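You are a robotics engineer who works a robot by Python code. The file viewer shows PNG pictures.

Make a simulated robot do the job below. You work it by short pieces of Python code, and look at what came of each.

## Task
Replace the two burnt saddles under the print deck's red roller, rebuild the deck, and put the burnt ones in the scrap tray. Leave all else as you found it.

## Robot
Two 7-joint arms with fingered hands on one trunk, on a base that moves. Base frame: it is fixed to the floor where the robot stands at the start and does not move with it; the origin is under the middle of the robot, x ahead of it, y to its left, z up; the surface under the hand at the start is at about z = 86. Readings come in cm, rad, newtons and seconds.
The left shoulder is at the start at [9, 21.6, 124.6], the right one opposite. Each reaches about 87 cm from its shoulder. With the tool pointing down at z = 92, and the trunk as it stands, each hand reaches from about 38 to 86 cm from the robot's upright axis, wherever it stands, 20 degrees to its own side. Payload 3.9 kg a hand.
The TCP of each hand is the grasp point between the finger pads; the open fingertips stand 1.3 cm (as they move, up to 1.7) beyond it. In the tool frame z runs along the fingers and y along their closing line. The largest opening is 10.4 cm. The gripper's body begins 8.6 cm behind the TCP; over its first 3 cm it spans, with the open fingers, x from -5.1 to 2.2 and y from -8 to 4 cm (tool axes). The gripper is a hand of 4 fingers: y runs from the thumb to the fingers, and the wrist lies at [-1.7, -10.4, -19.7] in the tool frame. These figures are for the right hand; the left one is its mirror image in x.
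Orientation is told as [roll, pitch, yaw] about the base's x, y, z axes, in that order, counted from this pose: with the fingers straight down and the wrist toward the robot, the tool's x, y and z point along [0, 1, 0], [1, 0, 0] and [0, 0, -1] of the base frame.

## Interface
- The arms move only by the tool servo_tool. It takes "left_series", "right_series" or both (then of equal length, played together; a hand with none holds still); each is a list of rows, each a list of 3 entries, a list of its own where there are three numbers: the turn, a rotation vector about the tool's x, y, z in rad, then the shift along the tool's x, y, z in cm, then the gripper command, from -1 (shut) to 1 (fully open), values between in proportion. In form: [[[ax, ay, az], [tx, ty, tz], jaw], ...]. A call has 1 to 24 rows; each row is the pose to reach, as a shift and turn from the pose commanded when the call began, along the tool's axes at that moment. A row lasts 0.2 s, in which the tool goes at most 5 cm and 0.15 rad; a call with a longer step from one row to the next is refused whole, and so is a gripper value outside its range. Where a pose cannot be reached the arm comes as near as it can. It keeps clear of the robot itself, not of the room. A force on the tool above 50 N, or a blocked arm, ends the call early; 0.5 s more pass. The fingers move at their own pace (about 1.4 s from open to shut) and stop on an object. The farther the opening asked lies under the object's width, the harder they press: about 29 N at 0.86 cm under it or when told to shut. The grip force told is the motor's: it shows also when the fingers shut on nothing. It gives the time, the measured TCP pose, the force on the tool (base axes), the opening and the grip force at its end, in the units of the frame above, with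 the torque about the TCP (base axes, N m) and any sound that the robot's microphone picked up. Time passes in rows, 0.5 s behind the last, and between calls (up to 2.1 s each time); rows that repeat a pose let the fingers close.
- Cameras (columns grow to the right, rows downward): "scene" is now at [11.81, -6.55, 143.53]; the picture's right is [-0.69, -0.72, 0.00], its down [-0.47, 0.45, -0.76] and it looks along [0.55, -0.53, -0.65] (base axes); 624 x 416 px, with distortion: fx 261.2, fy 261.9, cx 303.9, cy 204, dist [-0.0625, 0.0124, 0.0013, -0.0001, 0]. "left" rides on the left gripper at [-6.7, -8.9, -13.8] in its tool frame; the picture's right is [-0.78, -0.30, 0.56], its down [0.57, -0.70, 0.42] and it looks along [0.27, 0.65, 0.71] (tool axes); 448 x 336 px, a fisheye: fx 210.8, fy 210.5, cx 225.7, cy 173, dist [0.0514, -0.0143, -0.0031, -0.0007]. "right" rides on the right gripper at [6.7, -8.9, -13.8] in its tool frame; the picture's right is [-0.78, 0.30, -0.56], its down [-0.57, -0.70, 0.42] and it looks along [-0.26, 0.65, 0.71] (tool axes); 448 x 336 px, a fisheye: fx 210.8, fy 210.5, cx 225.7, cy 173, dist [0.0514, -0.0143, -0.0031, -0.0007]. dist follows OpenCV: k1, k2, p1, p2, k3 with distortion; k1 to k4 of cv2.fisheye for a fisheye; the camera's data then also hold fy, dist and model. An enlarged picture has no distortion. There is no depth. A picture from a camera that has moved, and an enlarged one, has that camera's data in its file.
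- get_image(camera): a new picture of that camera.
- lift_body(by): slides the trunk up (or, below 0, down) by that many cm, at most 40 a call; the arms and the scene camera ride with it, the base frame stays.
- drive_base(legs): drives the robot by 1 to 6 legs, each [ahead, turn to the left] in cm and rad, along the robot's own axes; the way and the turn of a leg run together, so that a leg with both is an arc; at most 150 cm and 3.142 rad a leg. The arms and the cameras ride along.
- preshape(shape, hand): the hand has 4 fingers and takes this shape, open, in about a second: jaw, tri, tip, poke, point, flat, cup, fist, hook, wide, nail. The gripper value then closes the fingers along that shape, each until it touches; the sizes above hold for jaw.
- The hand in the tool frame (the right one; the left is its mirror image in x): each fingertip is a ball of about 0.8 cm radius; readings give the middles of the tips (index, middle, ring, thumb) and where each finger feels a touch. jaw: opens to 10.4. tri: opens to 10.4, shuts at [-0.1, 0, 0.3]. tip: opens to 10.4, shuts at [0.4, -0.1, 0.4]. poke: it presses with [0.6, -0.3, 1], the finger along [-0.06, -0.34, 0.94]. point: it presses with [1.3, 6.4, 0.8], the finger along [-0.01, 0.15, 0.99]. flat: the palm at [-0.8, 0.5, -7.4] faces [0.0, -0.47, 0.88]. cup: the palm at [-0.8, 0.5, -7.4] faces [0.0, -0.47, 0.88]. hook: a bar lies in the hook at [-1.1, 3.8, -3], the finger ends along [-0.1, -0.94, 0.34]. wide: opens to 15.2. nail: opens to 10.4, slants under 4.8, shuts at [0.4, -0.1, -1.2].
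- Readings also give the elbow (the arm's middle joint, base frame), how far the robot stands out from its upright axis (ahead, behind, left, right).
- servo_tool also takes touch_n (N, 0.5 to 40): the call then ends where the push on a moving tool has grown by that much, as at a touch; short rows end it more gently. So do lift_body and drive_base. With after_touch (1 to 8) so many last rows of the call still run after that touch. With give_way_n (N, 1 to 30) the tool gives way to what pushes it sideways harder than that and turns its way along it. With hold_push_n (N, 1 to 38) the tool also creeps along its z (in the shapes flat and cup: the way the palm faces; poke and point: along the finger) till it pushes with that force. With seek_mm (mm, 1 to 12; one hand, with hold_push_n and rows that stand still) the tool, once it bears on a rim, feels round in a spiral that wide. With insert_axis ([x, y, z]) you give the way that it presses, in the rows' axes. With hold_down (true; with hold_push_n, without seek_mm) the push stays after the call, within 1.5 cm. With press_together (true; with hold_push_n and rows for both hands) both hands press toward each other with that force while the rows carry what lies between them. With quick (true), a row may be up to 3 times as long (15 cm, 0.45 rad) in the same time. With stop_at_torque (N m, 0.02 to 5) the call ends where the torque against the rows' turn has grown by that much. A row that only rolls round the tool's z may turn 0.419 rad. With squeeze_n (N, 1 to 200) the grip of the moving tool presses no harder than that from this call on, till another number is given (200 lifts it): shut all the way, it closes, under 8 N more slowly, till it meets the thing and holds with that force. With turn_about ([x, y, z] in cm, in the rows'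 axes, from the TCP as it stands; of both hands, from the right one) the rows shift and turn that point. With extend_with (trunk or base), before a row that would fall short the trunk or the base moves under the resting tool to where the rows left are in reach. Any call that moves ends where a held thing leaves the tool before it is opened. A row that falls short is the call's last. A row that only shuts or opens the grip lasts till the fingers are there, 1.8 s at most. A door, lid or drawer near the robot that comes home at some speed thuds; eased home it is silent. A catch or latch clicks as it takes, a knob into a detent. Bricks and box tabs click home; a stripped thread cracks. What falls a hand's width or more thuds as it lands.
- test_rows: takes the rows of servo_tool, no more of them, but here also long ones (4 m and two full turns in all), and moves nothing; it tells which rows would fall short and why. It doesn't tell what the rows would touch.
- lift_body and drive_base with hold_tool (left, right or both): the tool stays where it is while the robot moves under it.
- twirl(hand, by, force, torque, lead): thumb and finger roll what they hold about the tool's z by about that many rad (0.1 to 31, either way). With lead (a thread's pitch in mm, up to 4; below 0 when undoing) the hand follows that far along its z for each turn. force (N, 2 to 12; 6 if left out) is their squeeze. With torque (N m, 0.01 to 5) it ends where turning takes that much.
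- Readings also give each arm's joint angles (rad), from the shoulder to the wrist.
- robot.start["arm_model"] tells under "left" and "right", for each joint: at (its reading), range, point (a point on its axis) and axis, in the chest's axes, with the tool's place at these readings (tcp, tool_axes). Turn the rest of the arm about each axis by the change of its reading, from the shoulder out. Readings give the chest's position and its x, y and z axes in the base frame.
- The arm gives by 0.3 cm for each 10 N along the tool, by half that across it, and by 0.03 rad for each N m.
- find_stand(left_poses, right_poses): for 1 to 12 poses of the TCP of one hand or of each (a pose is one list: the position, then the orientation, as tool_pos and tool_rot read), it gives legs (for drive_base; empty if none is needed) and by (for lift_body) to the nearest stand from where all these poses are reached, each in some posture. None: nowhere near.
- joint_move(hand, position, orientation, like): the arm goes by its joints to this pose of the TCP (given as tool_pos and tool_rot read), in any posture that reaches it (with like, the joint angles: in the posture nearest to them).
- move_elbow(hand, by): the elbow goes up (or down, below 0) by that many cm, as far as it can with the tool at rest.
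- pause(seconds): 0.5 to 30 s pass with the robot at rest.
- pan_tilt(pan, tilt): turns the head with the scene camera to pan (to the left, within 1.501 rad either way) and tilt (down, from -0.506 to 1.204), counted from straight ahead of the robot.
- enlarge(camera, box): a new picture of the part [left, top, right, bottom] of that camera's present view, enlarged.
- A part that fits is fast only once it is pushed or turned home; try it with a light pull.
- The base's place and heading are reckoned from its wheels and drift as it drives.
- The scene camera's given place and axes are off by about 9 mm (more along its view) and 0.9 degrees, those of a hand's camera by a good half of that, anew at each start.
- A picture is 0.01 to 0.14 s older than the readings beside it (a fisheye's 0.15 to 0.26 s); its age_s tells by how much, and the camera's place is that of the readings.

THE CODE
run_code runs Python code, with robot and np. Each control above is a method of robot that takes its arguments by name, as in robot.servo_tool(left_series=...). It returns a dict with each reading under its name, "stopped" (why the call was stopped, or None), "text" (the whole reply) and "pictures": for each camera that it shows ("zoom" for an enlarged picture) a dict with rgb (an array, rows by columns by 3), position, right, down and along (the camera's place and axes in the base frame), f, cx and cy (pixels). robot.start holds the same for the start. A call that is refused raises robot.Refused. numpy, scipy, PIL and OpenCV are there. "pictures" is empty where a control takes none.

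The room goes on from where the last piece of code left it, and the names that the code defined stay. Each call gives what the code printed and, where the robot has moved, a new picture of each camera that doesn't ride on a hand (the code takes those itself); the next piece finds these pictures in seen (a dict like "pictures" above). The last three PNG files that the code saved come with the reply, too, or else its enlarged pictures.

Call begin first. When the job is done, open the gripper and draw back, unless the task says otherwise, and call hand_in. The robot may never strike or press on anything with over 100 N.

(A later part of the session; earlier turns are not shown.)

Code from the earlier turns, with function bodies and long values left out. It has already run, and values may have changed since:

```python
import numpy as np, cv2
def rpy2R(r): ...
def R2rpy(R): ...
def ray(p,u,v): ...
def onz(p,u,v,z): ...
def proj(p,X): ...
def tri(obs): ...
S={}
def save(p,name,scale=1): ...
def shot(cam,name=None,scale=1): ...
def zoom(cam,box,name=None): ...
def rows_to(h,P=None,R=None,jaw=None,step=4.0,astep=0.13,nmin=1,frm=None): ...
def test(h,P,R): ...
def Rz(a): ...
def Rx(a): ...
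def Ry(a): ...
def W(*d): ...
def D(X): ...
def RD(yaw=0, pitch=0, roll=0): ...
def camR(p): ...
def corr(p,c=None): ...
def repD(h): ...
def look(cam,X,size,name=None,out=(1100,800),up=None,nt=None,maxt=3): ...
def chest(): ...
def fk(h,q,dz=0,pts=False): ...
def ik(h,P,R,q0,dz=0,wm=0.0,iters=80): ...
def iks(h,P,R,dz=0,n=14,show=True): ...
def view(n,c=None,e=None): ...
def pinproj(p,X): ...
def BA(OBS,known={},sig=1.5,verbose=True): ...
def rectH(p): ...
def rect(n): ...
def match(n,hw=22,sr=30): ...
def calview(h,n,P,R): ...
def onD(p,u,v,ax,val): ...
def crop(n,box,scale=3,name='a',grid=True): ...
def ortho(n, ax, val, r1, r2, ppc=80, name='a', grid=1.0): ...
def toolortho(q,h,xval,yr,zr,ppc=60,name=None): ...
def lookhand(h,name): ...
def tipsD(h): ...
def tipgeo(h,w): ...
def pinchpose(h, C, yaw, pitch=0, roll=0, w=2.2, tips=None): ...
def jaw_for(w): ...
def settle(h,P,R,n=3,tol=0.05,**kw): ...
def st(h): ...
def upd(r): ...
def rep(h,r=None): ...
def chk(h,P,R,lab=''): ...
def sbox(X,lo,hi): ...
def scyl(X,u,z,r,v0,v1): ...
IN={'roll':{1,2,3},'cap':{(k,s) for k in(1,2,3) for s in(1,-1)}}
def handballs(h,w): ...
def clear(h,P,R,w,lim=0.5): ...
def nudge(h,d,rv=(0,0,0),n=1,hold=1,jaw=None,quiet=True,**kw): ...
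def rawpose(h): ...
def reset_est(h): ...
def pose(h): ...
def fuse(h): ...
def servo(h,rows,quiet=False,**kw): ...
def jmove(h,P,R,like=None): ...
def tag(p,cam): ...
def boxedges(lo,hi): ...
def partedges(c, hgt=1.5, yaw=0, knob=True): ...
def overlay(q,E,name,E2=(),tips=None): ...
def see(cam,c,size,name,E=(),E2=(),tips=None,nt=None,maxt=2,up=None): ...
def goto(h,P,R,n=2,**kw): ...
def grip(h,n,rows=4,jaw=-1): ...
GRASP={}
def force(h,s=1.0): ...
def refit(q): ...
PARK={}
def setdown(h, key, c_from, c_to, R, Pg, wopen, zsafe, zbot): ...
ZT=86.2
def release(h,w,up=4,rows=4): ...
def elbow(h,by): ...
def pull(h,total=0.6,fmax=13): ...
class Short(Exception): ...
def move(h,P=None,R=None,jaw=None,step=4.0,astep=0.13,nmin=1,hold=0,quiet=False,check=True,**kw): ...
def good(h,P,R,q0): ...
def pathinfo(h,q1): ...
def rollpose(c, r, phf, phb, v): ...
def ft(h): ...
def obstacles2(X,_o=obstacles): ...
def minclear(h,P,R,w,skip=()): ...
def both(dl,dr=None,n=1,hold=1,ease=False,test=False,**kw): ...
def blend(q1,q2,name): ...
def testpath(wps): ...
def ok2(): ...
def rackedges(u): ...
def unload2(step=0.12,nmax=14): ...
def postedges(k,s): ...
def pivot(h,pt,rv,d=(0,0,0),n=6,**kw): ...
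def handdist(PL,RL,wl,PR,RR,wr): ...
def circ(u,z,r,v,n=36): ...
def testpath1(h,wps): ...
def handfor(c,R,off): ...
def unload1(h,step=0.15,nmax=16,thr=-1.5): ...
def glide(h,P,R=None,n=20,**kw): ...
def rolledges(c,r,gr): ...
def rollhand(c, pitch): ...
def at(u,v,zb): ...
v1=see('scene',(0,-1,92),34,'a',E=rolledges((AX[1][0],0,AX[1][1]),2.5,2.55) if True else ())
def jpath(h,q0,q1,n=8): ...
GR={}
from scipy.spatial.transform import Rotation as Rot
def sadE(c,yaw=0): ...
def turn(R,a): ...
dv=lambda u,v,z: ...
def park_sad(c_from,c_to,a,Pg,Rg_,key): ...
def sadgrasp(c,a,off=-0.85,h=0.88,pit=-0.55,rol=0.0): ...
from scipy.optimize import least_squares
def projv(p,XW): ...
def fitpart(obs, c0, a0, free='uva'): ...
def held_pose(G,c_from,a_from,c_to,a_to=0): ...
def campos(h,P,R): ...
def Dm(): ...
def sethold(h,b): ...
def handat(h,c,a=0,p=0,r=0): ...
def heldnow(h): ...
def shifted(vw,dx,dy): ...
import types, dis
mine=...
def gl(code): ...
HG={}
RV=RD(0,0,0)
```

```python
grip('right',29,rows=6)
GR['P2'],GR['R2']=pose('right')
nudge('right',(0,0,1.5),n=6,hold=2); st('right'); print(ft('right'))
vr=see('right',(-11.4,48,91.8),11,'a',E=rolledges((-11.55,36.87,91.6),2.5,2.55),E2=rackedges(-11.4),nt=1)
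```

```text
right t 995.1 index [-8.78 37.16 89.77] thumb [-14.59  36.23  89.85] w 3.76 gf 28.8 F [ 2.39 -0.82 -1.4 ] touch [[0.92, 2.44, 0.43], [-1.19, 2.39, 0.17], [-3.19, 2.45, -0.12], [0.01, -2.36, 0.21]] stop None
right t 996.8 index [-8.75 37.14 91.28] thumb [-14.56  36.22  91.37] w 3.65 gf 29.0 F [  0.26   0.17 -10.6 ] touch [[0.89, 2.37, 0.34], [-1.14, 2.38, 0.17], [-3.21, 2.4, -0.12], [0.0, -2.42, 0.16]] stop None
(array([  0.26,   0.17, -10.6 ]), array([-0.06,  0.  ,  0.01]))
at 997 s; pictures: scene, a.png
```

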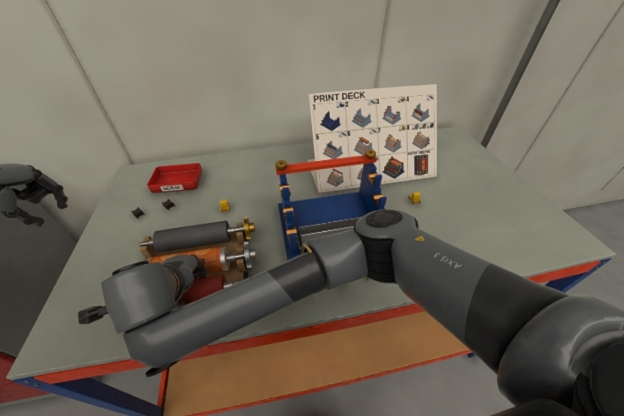

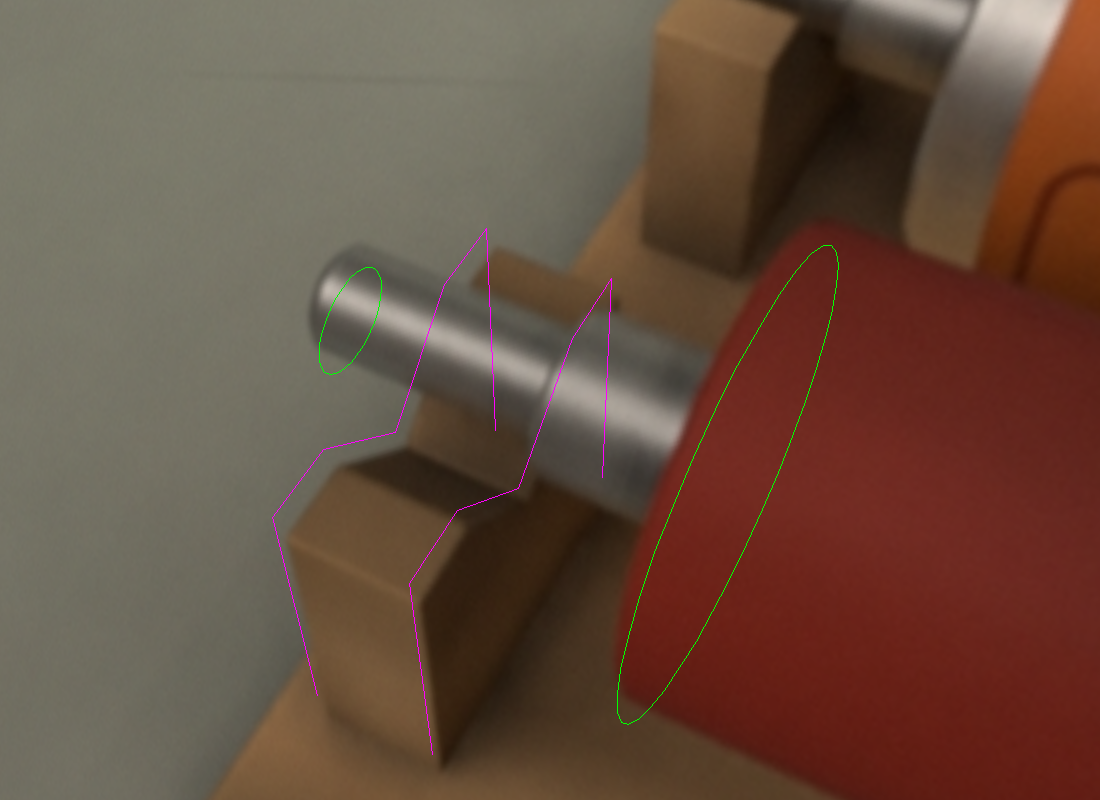

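```python
Rr_=GR['R2']
glide('right',W(-11.62,36.2,98.3),Rr_,n=8)
glide('right',W(-6.5,-1.0,98.3),Rr_,n=22); print(S['stopped'],S['right_joint angles'])
glide('right',W(-0.4,-1.0,97.0),Rr_,n=10,touch_n=5); print(S['stopped'],S['right_joint angles'])
glide('right',W(-0.1,-1.0,95.1),Rr_,n=6,touch_n=4); print(S['stopped'],S['right_joint angles'])
cr=np.array((-0.02,-0.25,95.3)); Er=rolledges(cr,2.5,2.55)
va=see('scene',(0,11.5,94),9,'a',E=Er,E2=postedges(1,1)+sadE((-0.02,11.98,91.25)))
vb=see('right',(0,11.5,94),9,'b',E=Er,E2=postedges(1,1)+sadE((-0.02,11.98,91.25)),nt=1)
vc=see('scene',(0,-12.5,94),10,'c',E=Er,E2=postedges(1,-1))
```

```text
[-11.64  36.24  98.32] [-0.92 -0.45 -9.8 ] [0.   0.   0.04] 3.62 29.2 
[-6.59 -0.93 98.32] [ 0.38  0.51 -8.6 ] [-0.07  0.01 -0.03] 3.57 28.8 
None [0.829, 1.513, -1.098, 2.505, 0.686, -1.187, 1.44]
[-0.38 -1.02 96.99] [ 0.35 -0.94 -9.2 ] [-0.02  0.04  0.01] 3.56 29.1 
None [0.916, 1.374, -1.136, 2.283, 0.735, -1.159, 1.344]
[-0.07 -1.02 95.1 ] [ -0.54   0.48 -10.3 ] [-0.05  0.02  0.01] 3.56 29.2 
None [0.885, 1.346, -1.157, 2.251, 0.682, -1.136, 1.353]
at 1010 s; pictures: scene, a.png, b.png, c.png
```

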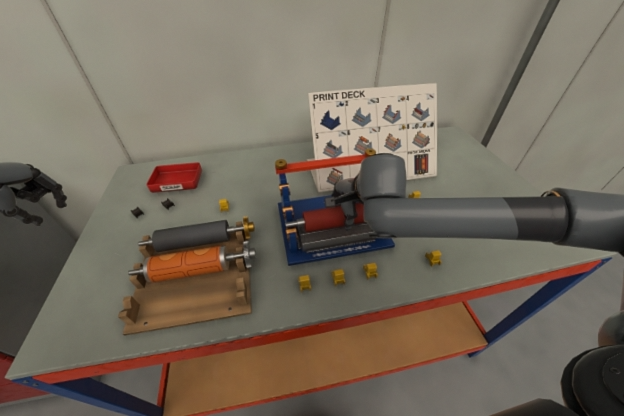

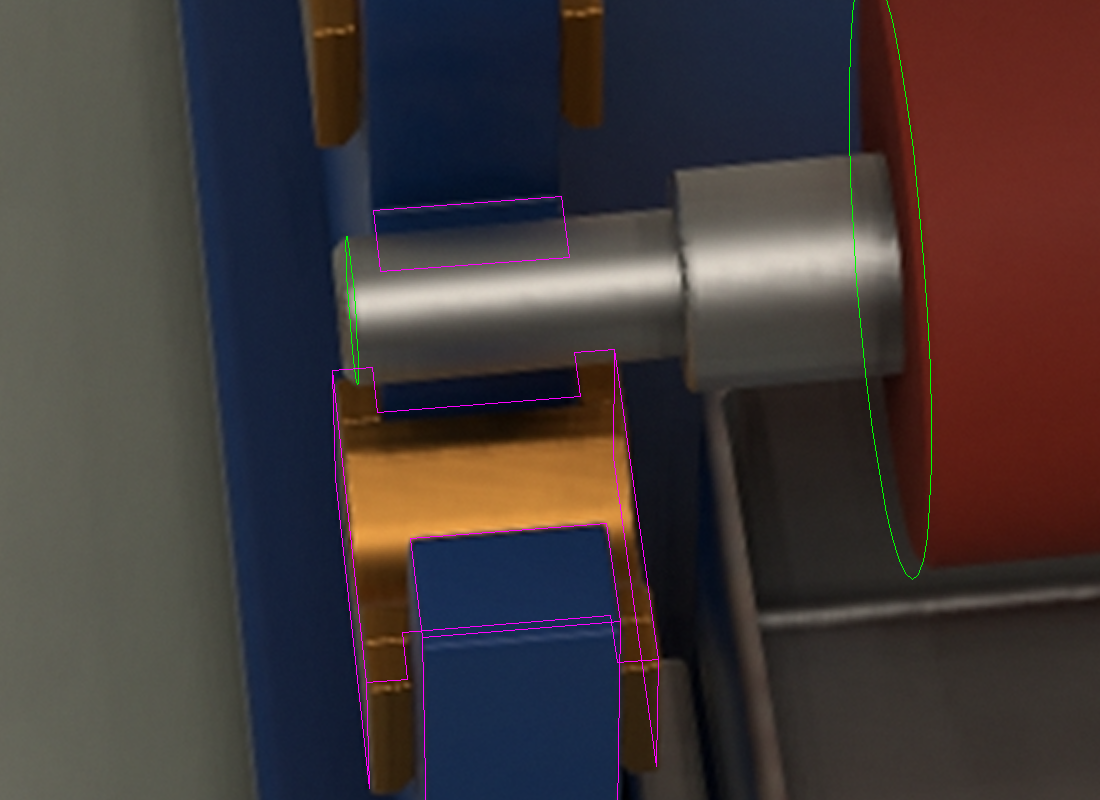

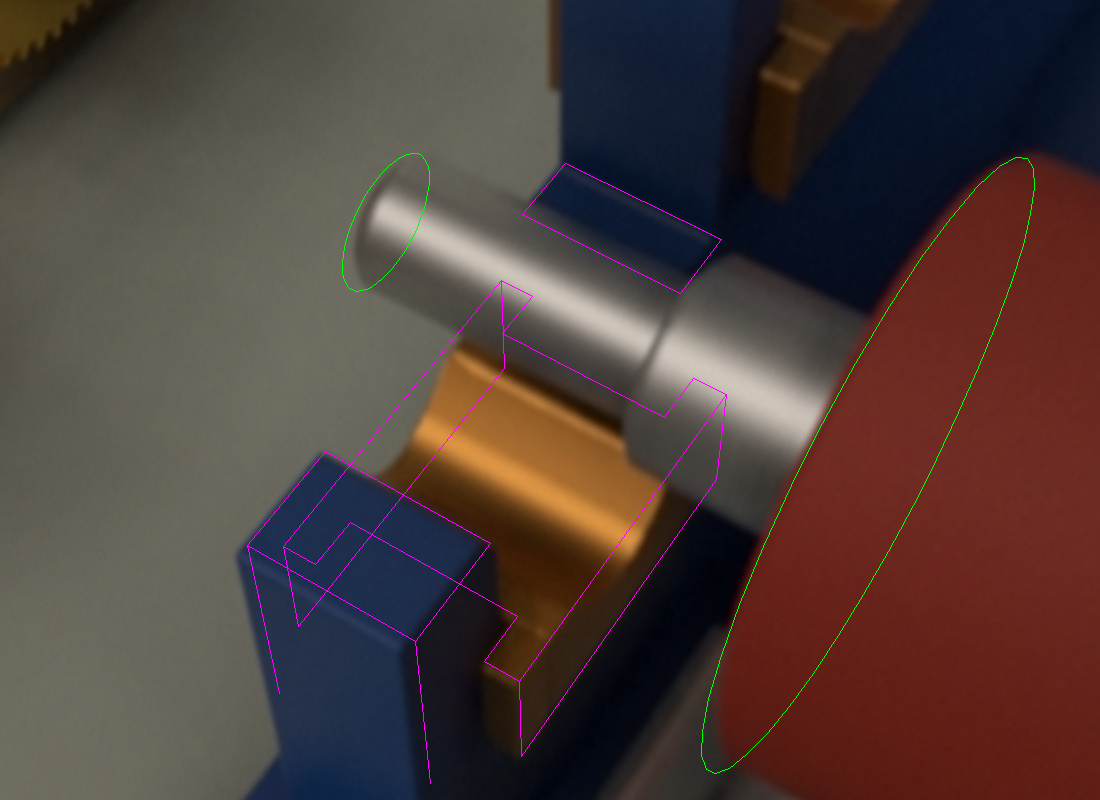

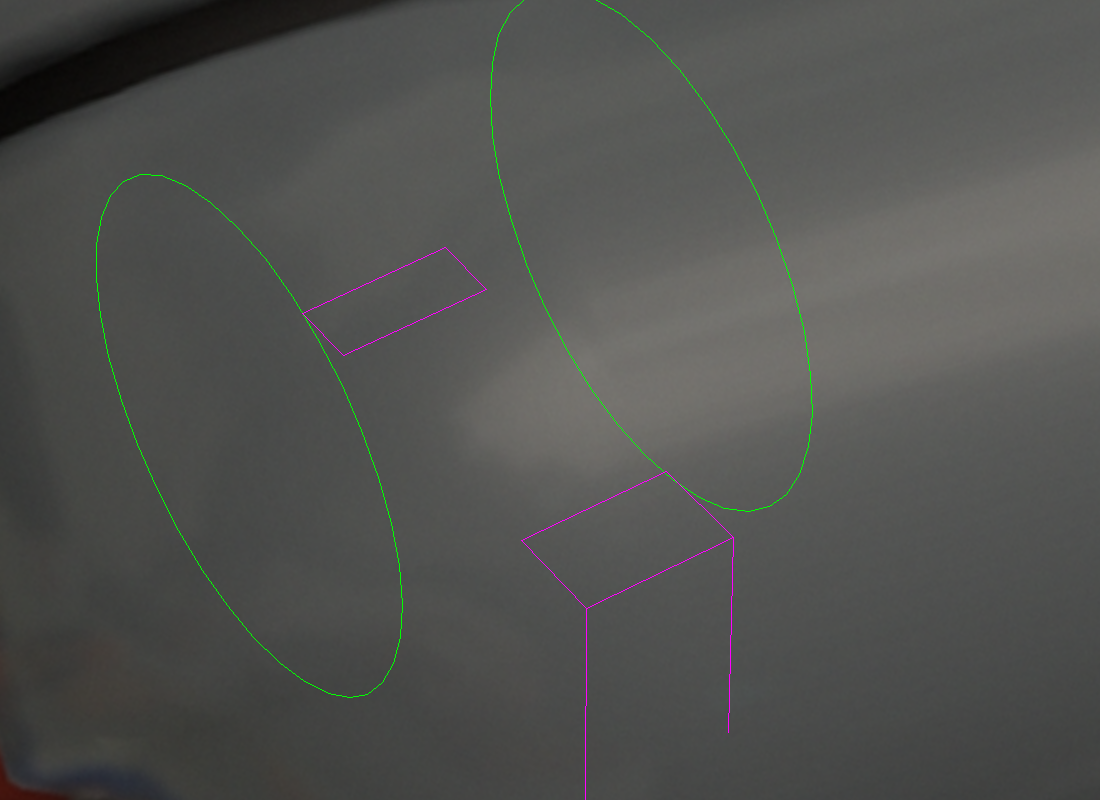

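```python
glide('right',W(-0.08,-1.0,93.45),Rr_,n=8,touch_n=3); print(S['stopped'])
if not S['stopped']:
    glide('right',W(-0.08,-0.75,93.45),Rr_,n=5,touch_n=2); print(S['stopped'])
cr=np.array((-0.02,0,93.65)); Er=rolledges(cr,2.5,2.55)
va=see('scene',(0,11.5,93),7,'a',E=Er+circ(-0.02,93.65,0.85,10.7),E2=postedges(1,1)+sadE((-0.02,11.98,91.25)))
vb=see('right',(0,11.5,93),8,'b',E=Er+circ(-0.02,93.65,0.85,10.7),E2=postedges(1,1)+sadE((-0.02,11.98,91.25)),nt=1)
```

```text
[-0.05 -1.04 93.44] [ -0.42   0.82 -10.3 ] [-0.03 -0.03  0.  ] 3.56 29.4 
None
[-0.08 -0.76 93.47] [ -0.02  -0.32 -10.4 ] [-0.01  0.01  0.02] 3.5 29.3 
None
at 1013 s; pictures: scene, a.png, b.png
```

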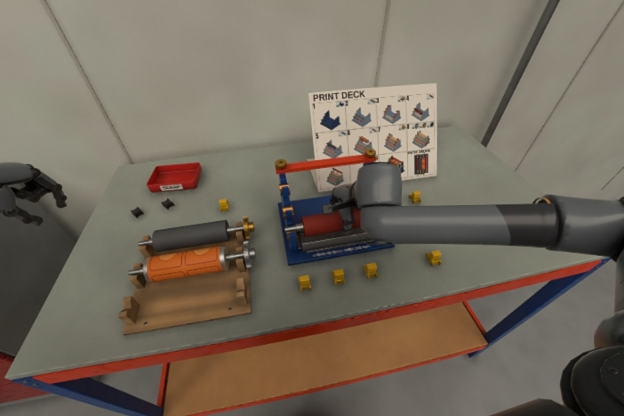

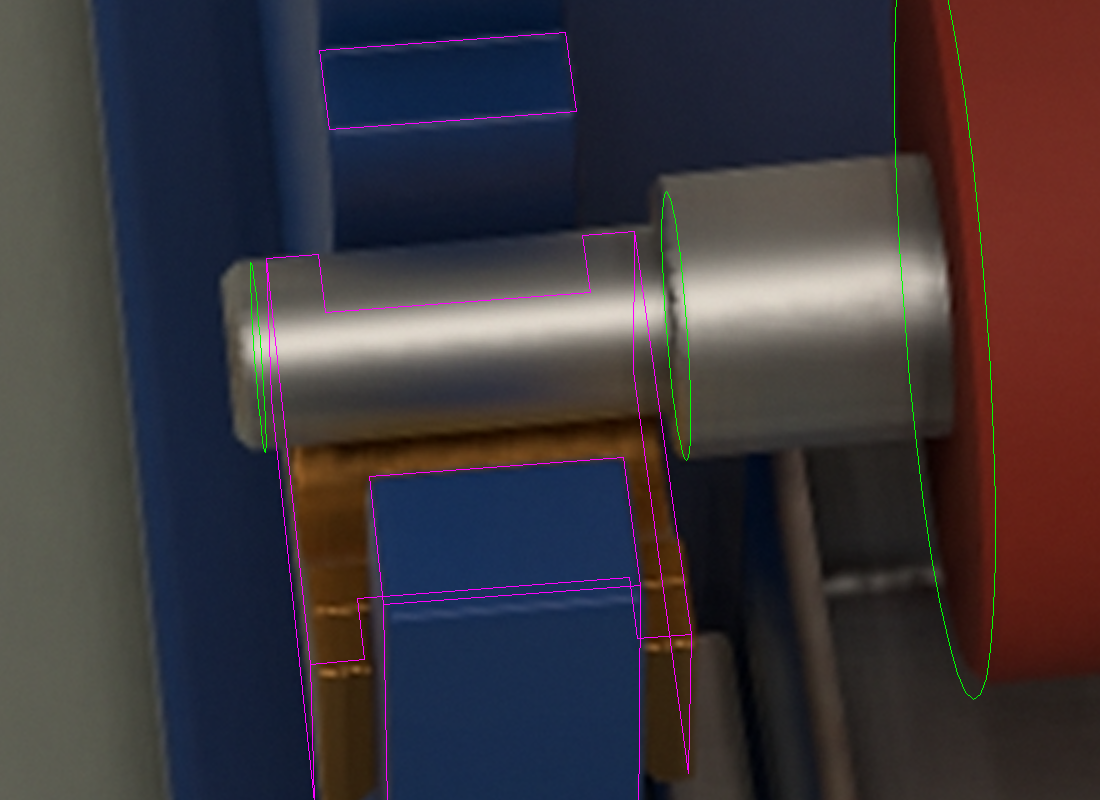

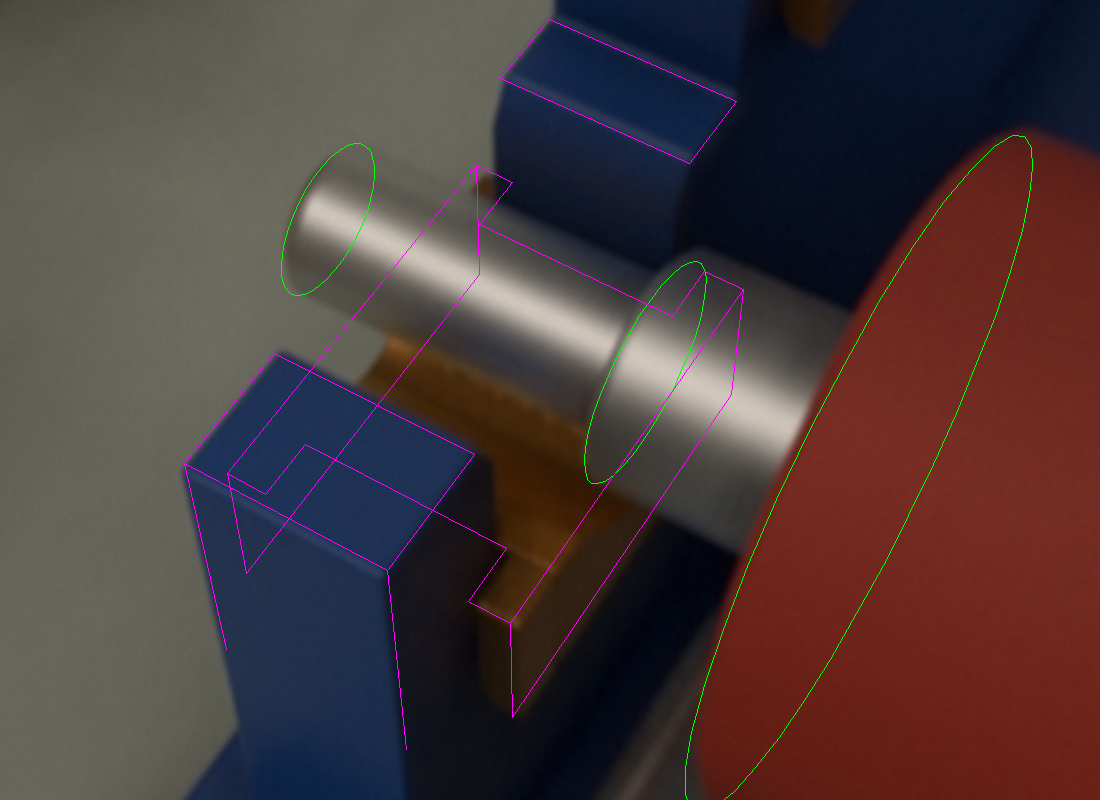

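```python
glide('right',W(-0.06,-0.81,92.7),Rr_,n=6,touch_n=3); print(S['stopped'])
unload1('right',step=0.12); st('right')
cr=np.array((-0.02,0,92.55)); Er=rolledges(cr,2.5,2.55)
va=see('scene',(0,10.5,91),11,'a')
vb=see('right',(0,11.5,92.5),8,'b',E=Er+circ(-0.02,92.55,0.85,10.7),E2=postedges(1,1)+sadE((-0.02,11.98,91.25)),nt=1)
```

```text
[-0.06 -0.8  92.7 ] [  0.49  -0.29 -10.  ] [-0.03 -0.03 -0.01] 3.55 29.6 
None
   [-0.09 -0.75 92.55] [-0.12  0.07 -9.5 ] [-0.02 -0.01  0.04] 3.58 28.9
   [-0.08 -0.78 92.49] [-0.21  1.19 -9.5 ] [-0.   -0.02  0.07] 3.59 29.1
   [-0.06 -0.7  92.56] [-0.26 -0.17 -9.5 ] [ 0.03 -0.03  0.07] 3.55 28.9
   [ 0.   -0.79 92.34] [-0.36 -0.2  -6.8 ] [ 0.04 -0.05  0.11] 3.54 29.2
   [-0.02 -0.79 92.33] [ 0.04 -0.92 -5.7 ] [ 0.04 -0.12  0.07] 3.54 28.3
   [-0.12 -0.69 92.21] [ 1.37  0.67 -4.  ] [ 0.01 -0.18  0.05] 3.61 29.1
   [-0.15 -0.69 92.19] [ 1.41 -0.25 -0.2 ] [ 0.05 -0.29  0.04] 3.6 29.2
right t 1024.3 index [ 2.78  0.19 91.69] thumb [-2.88 -0.74 91.66] w 3.6 gf 29.2 F [ 1.41 -0.25 -0.2 ] touch [[0.94, 2.54, 0.49], [-1.01, 2.35, 0.47], [-3.21, 2.42, -0.13], [0.04, -2.32, 0.12]] stop None
at 1024 s; pictures: scene, a.png, b.png
```

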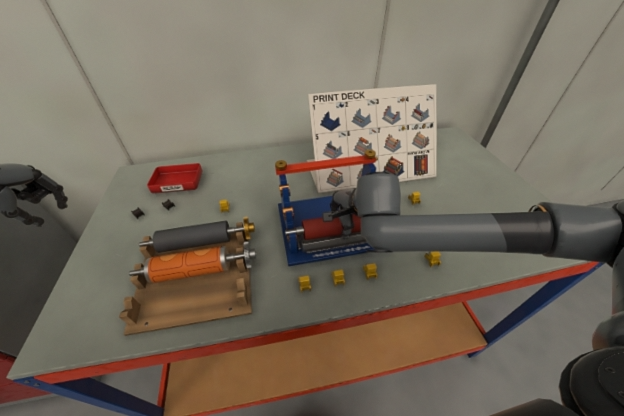

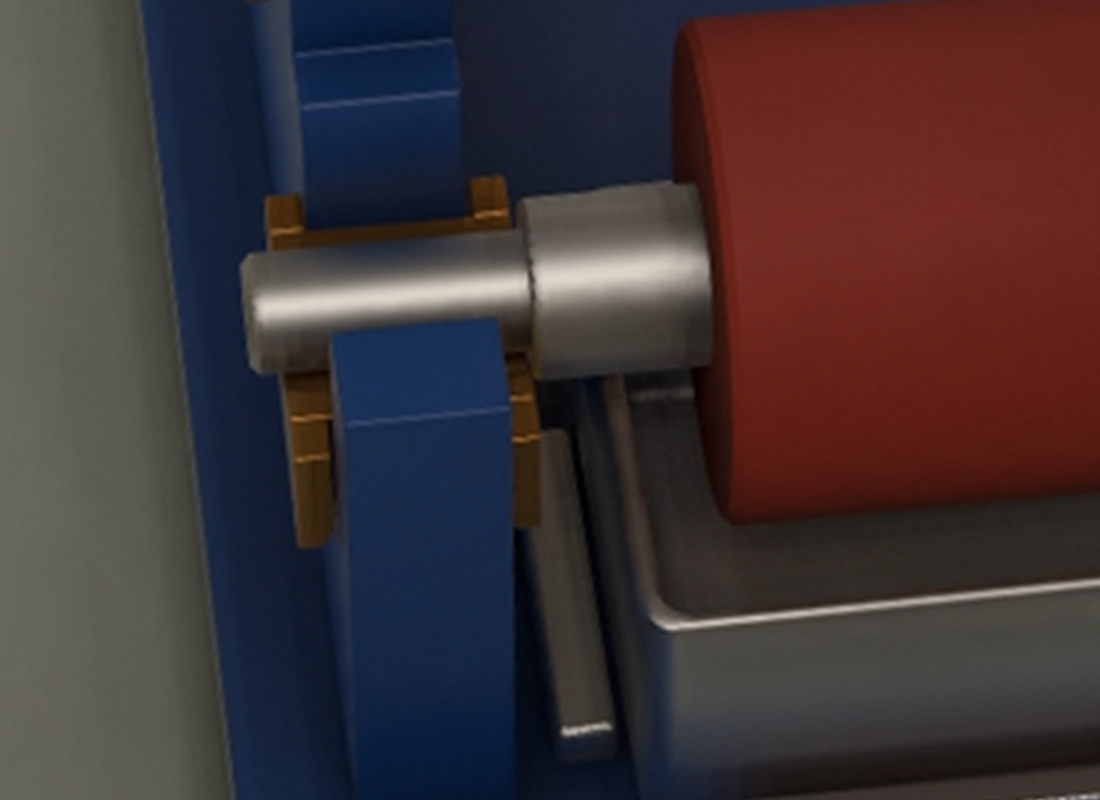

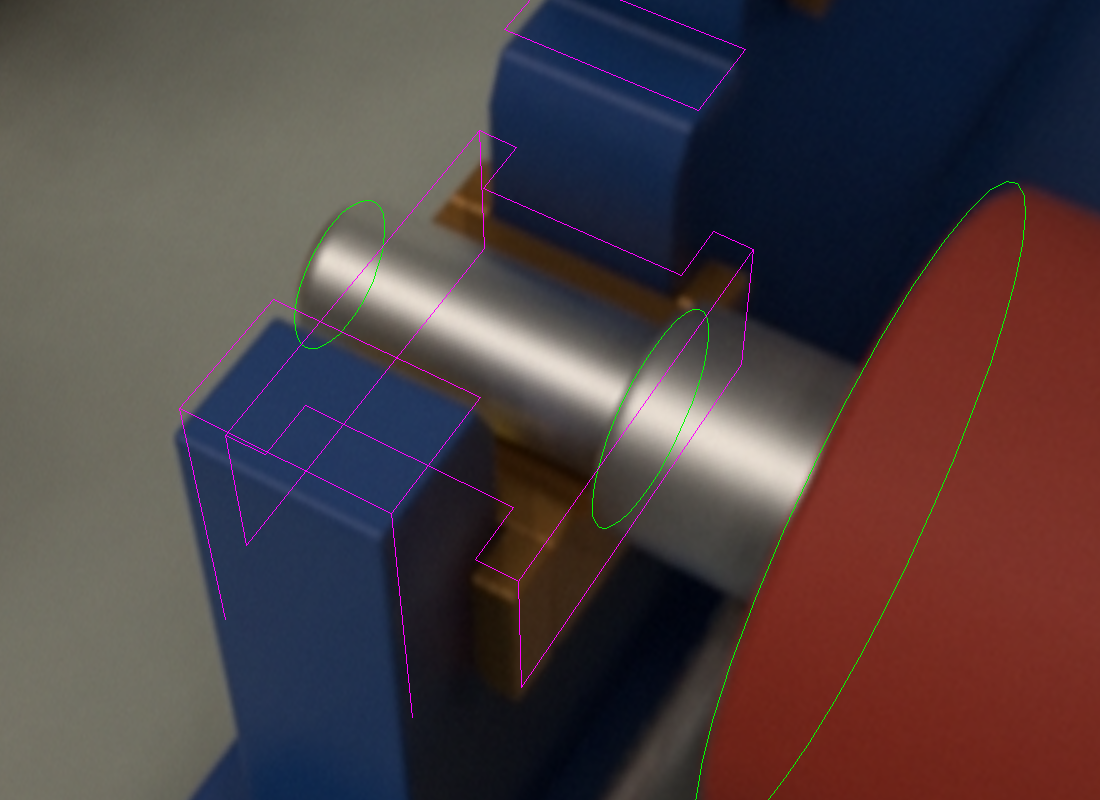

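```python
nudge('right',(0,-0.08,0.25),n=2,hold=2); st('right'); print(ft('right'))
for wv in (3.7,4.2,4.7):
    servo('right',[[[0,0,0],[0,0,0],jaw_for(wv)]]*2,quiet=True); st('right')
servo('right',[[[0,0,0],[0,0,0],jaw_for(5.8)]]*3,quiet=True); st('right')
va=see('scene',(0,10.5,91),11,'a')
```

```text
right t 1025.6 index [ 2.78  0.09 91.94] thumb [-2.88 -0.83 91.91] w 3.6 gf 29.1 F [-1.11  1.47 -7.4 ] touch [[1.0, 2.42, 0.35], [-1.17, 2.29, 0.29], [-3.19, 2.38, -0.06], [-0.05, -2.41, 0.14]] stop None
(array([-1.11,  1.47, -7.4 ]), array([ 0.08, -0.05,  0.09]))
right t 1026.5 index [ 2.84  0.03 91.95] thumb [-3.17 -0.84 91.93] w 4.19 gf 18.5 F [ 0.45  0.64 -0.5 ] touch [[1.12, 2.53, 0.61], [-0.9, 2.48, 0.75], [-3.16, 2.35, -0.1], [-0.04, -2.48, 0.15]] stop None
right t 1027.6 index [ 2.96  0.14 91.82] thumb [-3.25 -0.8  91.98] w 4.36 gf 4.1 F [-0.29 -0.08  0.6 ] touch [[1.01, 2.35, 0.16], [-0.87, 2.51, 0.78], [-3.13, 2.41, -0.16], [-0.02, -2.43, -0.03]] stop None
right t 1028.9 index [ 3.08  0.12 91.87] thumb [-3.3  -0.94 91.94] w 4.81 gf 0.1 F [ 0.25  1.41 -0.2 ] touch [None, [-1.05, 2.65, 0.64], None, None] stop None
right t 1029.9 index [ 3.59  0.06 91.84] thumb [-3.89 -0.94 91.91] w 5.85 gf 0.1 F [0.92 0.45 0.3 ] touch None stop None
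at 1030 s; pictures: scene, a.png
```

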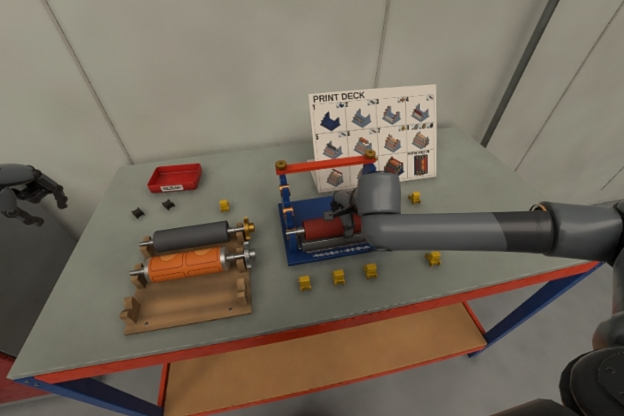

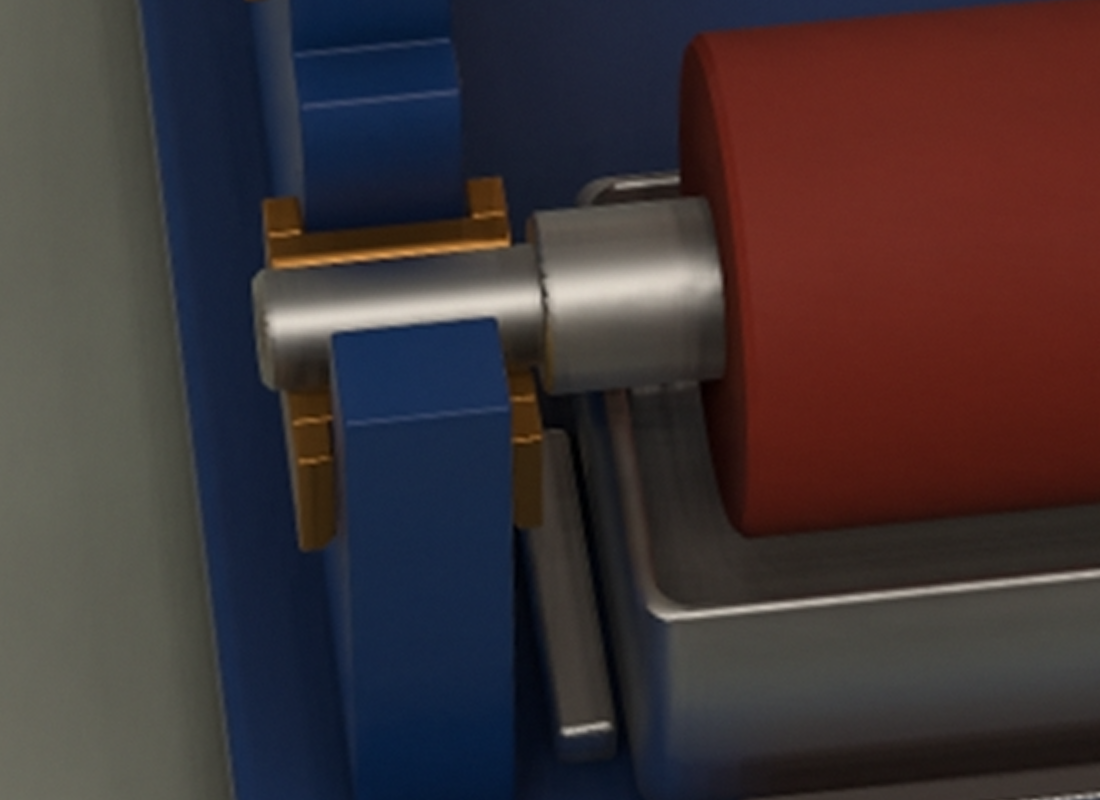

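```python
upd(robot.pause(seconds=0.5)); reset_est('right'); nudge('right',(0,0,7),n=7,touch_n=5)
move('right',W(-6,-22,103),RD(0.5,0,0),step=3); move('right',W(-2,-30,102),RD(0.9,0,0.2),step=3); print(S['right_joint angles'])
IN['roll'].add(1)
cr=np.array((-0.02,0,92.55)); Er=rolledges(cr,2.5,2.55)
va=see('scene',(0,-1,92),34,'a',E=Er)
vb=see('scene',(0,-12,92.5),9,'b',E=Er+circ(-0.02,92.55,0.85,-10.7),E2=sadE((-0.02,-11.98,91.25)))
import PIL.Image as PI
def crop_old(vold,cD,size,name):
    X=W(*cD); p=projv(vold,X); s=size/np.linalg.norm(X-np.array(vold['position']))*vold['f']
    im=PI.fromarray(vold['rgb']).crop((int(p[0]-s/2),int(p[1]-s*4/11),int(p[0]+s/2),int(p[1]+s*4/11))).resize((1100,800),PI.BICUBIC); return im
i1=crop_old(v1,(0,-12,92.5),9,''); i2=crop_old(va,(0,-12,92.5),9,'')
im=PI.new('RGB',(1100,800)); im.paste(i1.resize((550,400)),(0,0)); im.paste(i2.resize((550,400)),(550,0)); im.paste(i2.resize((550,400)),(0,400)); im.paste(PI.blend(i1,i2,0.5).resize((550,400)),(550,400)); im.save('c.png')
```

```text
right t 1035.7 D [ -5.87 -22.05 102.99] F [-0.35  0.53 -0.2 ] w 5.85 gf 0.0 touch None stop None
right t 1037.6 D [ -1.97 -30.05 101.94] F [ 0.15 -0.17 -0.9 ] w 5.85 gf 0.0 touch None stop None
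[1.025, 1.749, -1.203, 1.391, 2.642, -1.138, -1.192]
at 1038 s; pictures: scene, a.png, b.png, c.png
```

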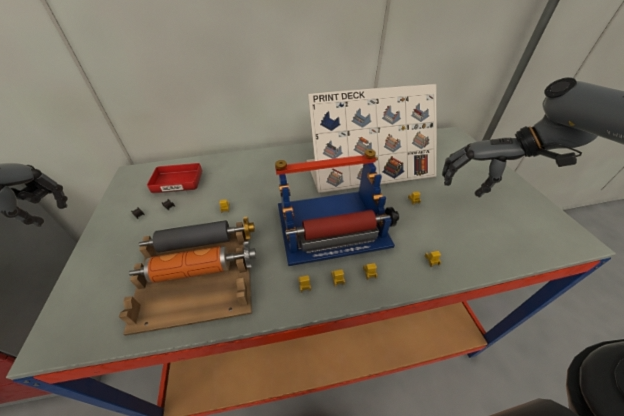

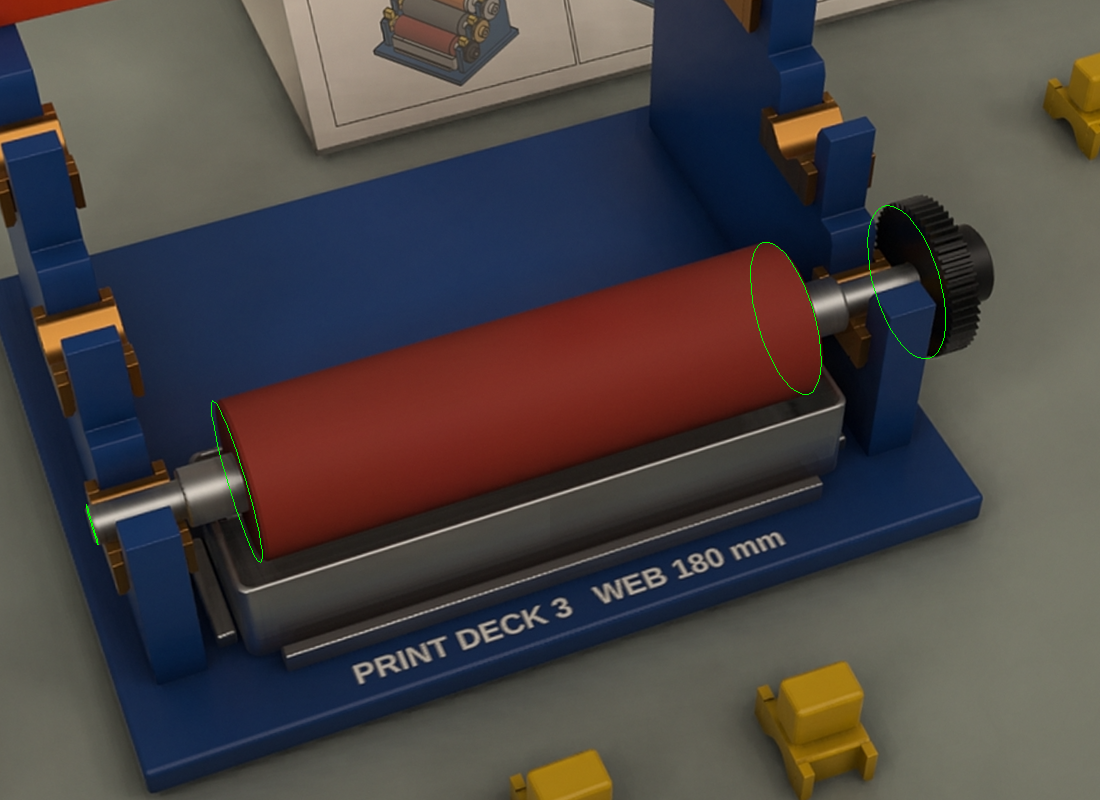

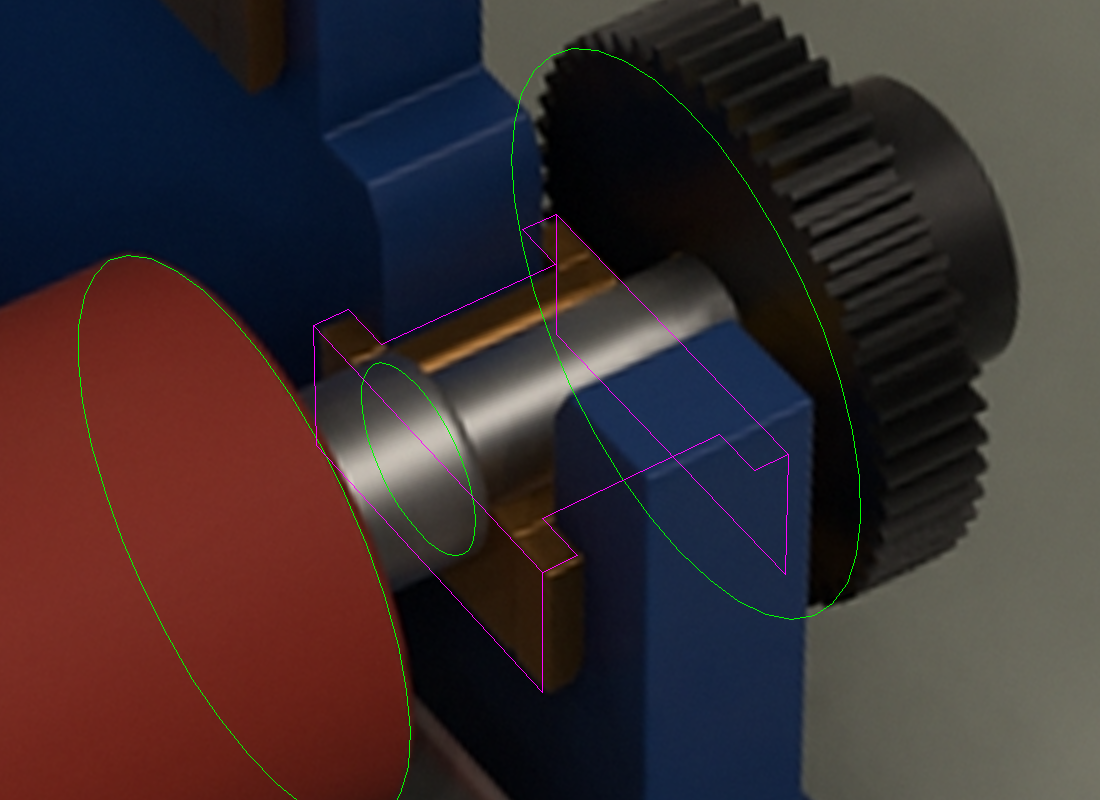

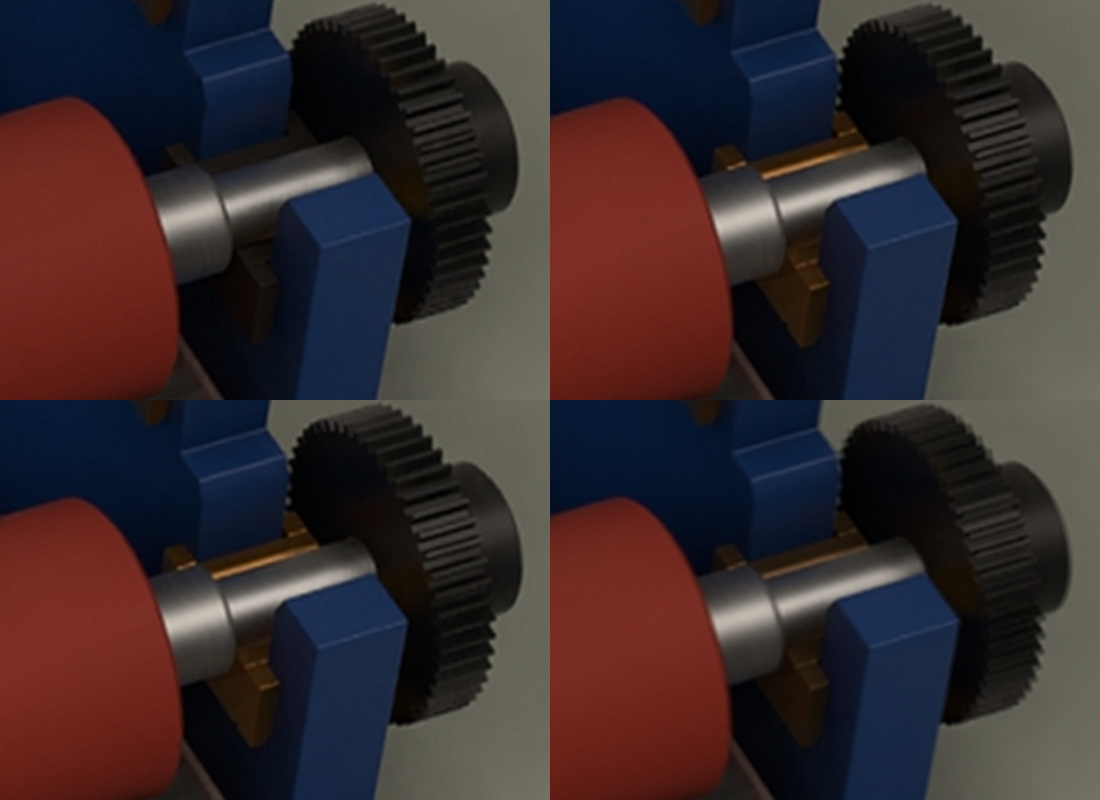

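```python
def eul(R): # yaw,pitch,roll in RD convention
    f=lambda x: Rot.from_matrix(RD(*x)@R.T).as_rotvec()
    return least_squares(f,[-1.2,0,0]).x.round(2)
for k,g in GRASP.items():
    try: print(k, D(g[0]), eul(g[1]))
    except Exception as e: print(k,g)
for k,g in PARK.items(): print(k, g if len(str(g))<100 else type(g))
for s in (1,-1):
  for pit,rol in ((-0.35,0),(-0.45,0),(-0.45,-0.1),(-0.55,0)):
    P,R=pinchpose('left',(-0.02,s*11.98,92.55+2.5),-np.pi/2,pit,rol,w=2.2)[:2]
    print(s,pit,rol,end=''); clear('left',P,R,2.8,lim=0.7)
```

```text
(3, 1) {'pose': (array([ 51.7 , -43.28, 102.62]), array([[ 0.01,  0.99,  0.15],
       [ 1.  , -0.01, -0.04],
       [-0.04,  0.15, -0.99]])), 'tips': [[-0.83, 1.21, 0.42], [1.14, -0.36, -5.68], [3.01, -0.55, -6.27], [-0.01, -1.3, 0.1]]}
(3, -1) {'pose': (array([ 45.37, -67.18, 102.68]), array([[ 0.48,  0.86,  0.15],
       [ 0.88, -0.48, -0.04],
       [ 0.04,  0.15, -0.99]])), 'tips': [[0.8, 1.21, 0.44], [-1.12, -0.35, -5.5], [-3.05, -0.71, -6.2], [-0.12, -1.19, 0.34]]}
(2, 1) {'pose': (array([ 47.65, -42.5 ,  98.96]), array([[ 0.97, -0.05,  0.25],
       [-0.  , -0.98, -0.21],
       [ 0.26,  0.2 , -0.95]])), 'tips': [[-0.76, 1.47, 0.27], [1.08, -0.27, -5.66], [3.02, -0.63, -6.38], [0.08, -1.71, 0.36]]}
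(2, -1) {'pose': (array([ 41.52, -65.79,  99.17]), array([[ 0.93, -0.07,  0.37],
       [-0.03, -0.99, -0.12],
       [ 0.38,  0.1 , -0.92]])), 'tips': [[-0.77, 1.52, 0.35], [1.1, -0.27, -5.19], [3.12, -0.67, -6.01], [0.03, -1.75, 0.31]]}
(1, 1) {'pose': (array([ 43.59, -41.3 ,  95.6 ]), array([[ 0.95, -0.06,  0.31],
       [-0.01, -0.99, -0.16],
       [ 0.32,  0.15, -0.94]])), 'tips': [[-0.83, 1.49, 0.41], [1.15, -0.34, -5.44], [3.04, -0.68, -6.15], [-0.05, -1.72, 0.21]]}
(1, -1) {'pose': (array([ 37.42, -64.5 ,  96.34]), array([[ 0.9 , -0.07,  0.43],
       [ 0.04, -0.97, -0.25],
       [ 0.43,  0.24, -0.87]])), 'tips': [[-0.87, 1.6, 0.49], [1.09, -0.34, -5.52], [2.99, -0.62, -6.24], [0.01, -1.6, 0.32]]}
(3, 1) <class 'dict'>
(3, -1) <class 'dict'>
(2, 1) <class 'dict'>
(2, -1) <class 'dict'>
(1, 1) <class 'dict'>
(1, -1) <class 'dict'>
burntL <class 'tuple'>
burntR <class 'tuple'>
1 -0.35 0Traceback (most recent call last):
  File "code163", line 11, in <module>
    print(s,pit,rol,end=''); clear('left',P,R,2.8,lim=0.7)
                             ~~~~~^^^^^^^^^^^^^^^^^^^^^^^^
  File "code55", line 7, in obstacles2
    o=_o(X)
KeyError: 1
at 1038 s; pictures: none, as the robot has not moved
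```

```python
fo=[f for f in globals().values() if isinstance(f,types.FunctionType) and f.__name__=='obstacles2'][0]
o_=fo.__defaults__[0] if fo.__defaults__ else _o
print(gl(o_.__code__), gl(fo.__code__))
for k in (1,2,3): GR[k]={1:2.55,2:2.85,3:3.0}[k]
for k,g in GRASP.items(): print(k, D(g['pose'][0]), eul(g['pose'][1]))
for k,g in PARK.items():
    if isinstance(g,dict): print(k,{a:(D(x[0]),eul(x[1])) if a=='pose' else x for a,x in g.items()})
for s in (1,-1):
  for pit,rol in ((-0.35,0),(-0.45,0),(-0.45,-0.1),(-0.55,0)):
    P,R=pinchpose('left',(-0.02,s*11.98,92.55+2.5),-np.pi/2,pit,rol,w=2.2)[:2]
    print(s,pit,rol,end=''); clear('left',P,R,2.8,lim=0.7)
```

```text
{'sorted', 'AX', 'ZT', 'dict', 'RR', 'sbox', 'np', 'scyl', 'IN', 'GR', 'PANZ'} {'sbox', 'IN', 'scyl', 'AX'}
(3, 1) [  8.66  12.35 102.62] [ 0.25 -0.16 -0.  ]
(3, -1) [  8.62 -12.37 102.68] [-0.25 -0.16  0.  ]
(2, 1) [ 4.54 12.07 98.96] [-1.36 -0.3  -0.14]
(2, -1) [  4.54 -12.01  99.17] [-1.37 -0.4  -0.02]
(1, 1) [ 0.31 12.2  95.6 ] [-1.37 -0.35 -0.08]
(1, -1) [  0.25 -11.8   96.34] [-1.37 -0.5  -0.15]
(3, 1) {'c': (19, 30), 'pose': (array([18.83, 30.37, 89.18]), array([ 0.25, -0.16, -0.  ])), 'tips': [[-0.78, 1.22, 0.4], [1.1, -0.19, -5.75], [3.02, -0.49, -6.38], [0.02, -1.33, 0.22]]}
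(3, -1) {'c': (10, -28), 'pose': (array([  9.83, -28.37,  89.34]), array([-0.25, -0.16, -0.  ])), 'tips': [[0.78, 1.22, 0.48], [-1.08, -0.22, -5.73], [-2.98, -0.49, -6.41], [-0.05, -1.21, 0.32]]}
(2, 1) {'c': (-11, 3), 'pose': (array([-10.68,   3.09,  89.12]), array([-1.37, -0.3 , -0.14])), 'tips': [[-0.81, 1.5, 0.42], [1.07, -0.19, -5.66], [2.99, -0.43, -6.44], [-0.02, -1.8, 0.33]]}
(2, -1) {'c': (-11, -5), 'pose': (array([-10.68,  -4.98,  89.22]), array([-1.37, -0.4 , -0.03])), 'tips': [[-0.86, 1.53, 0.29], [1.12, -0.3, -5.45], [2.96, -0.52, -6.19], [0.0, -1.79, 0.26]]}
(1, 1) {'c': (-11, 11), 'pose': (array([-10.69,  11.12,  88.78]), array([-1.37, -0.35, -0.09])), 'tips': [[-0.84, 1.44, 0.44], [1.09, -0.21, -5.75], [3.02, -0.35, -6.47], [-0.03, -1.82, 0.23]]}
(1, -1) {'c': (-11, -22), 'pose': (array([-10.68, -21.84,  89.71]), array([-1.37, -0.5 , -0.15]))}
1 -0.35 0  clear [(-0.04, 'roller1', 'index')]
1 -0.45 0  clear [(-0.04, 'roller1', 'index')]
1 -0.45 -0.1  clear [(0.11, 'roller1', 'index')]
1 -0.55 0  clear [(-0.05, 'roller1', 'index')]
-1 -0.35 0  clear [(-0.77, 'gear1', 'index'), (-0.17, 'roller1', 'thumb'), (0.49, 'hub1', 'index')]
-1 -0.45 0  clear [(-0.77, 'gear1', 'index'), (-0.19, 'roller1', 'thumb'), (0.49, 'hub1', 'index')]
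-1 -0.45 -0.1  clear [(-0.55, 'gear1', 'index'), (-0.35, 'roller1', 'thumb'), (0.59, 'shoulder1', 'thumb')]
-1 -0.55 0  clear [(-0.77, 'gear1', 'index'), (-0.21, 'roller1', 'thumb'), (0.49, 'hub1', 'index')]
at 1038 s; pictures: none, as the robot has not moved
```

```python
def capgrasp(c,pit=-0.35,rol=-0.05,hh=2.45,du=0.0):
    return pinchpose('left',(c[0]+du,c[1],c[2]+hh),-np.pi/2,pit,rol,w=2.2)[:2]
def capE(c,a=0): return partedges(c,1.5,a,True)
cC=(-11.2,11,ZT); Pc_,Rc_=capgrasp(cC)
try:
    move('left',W(0,36,108),RD(-0.9,-0.3,0)); print(S['left_joint angles'])
    move('left',W(-6,14,104),Rc_,jaw=jaw_for(2.9)); print(S['left_joint angles'])
    move('left',Pc_+dv(0,0,4),Rc_); goto('left',Pc_+dv(0,0,2.4),Rc_); print(S['left_joint angles'],D(S['left_elbow'])); st('left')
    va=see('left',np.array(cC)+(0,0,2.2),9,'a',E=capE(cC),tips='left',nt=1)
    vs=see('scene',np.array(cC)+(0,0,2.2),9,'b',E=capE(cC),tips='left')
except Exception as e: print('ERR',e)
```

```text
left t 1039.5 D [ -0.05  35.92 107.85] F [-0.27  0.65  0.2 ] w 2.96 gf 0.0 touch None stop None
[1.976, 1.648, -2.032, 2.292, 1.428, -0.41, 0.14]
left t 1041.3 D [ -5.98  13.95 104.12] F [ 0.22 -0.46  0.3 ] w 2.83 gf 0.1 touch None stop None
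[1.82, 1.129, -1.866, 2.283, 0.901, -0.374, 0.545]
left t 1042.7 D [-10.89  11.04  93.11] F [-0.39 -0.1   0.3 ] w 2.83 gf 0.0 touch None stop None
[1.314, 0.939, -1.766, 2.22, 0.278, -0.559, 0.784] [-23.54  55.41 120.2 ]
left t 1044.4 index [-11.23   8.85  91.03] thumb [-11.27  13.32  90.92] w 2.83 gf 0.2 F [ 0.45  0.64 -0.9 ] touch None stop None
at 1044 s; pictures: scene, a.png, b.png
```

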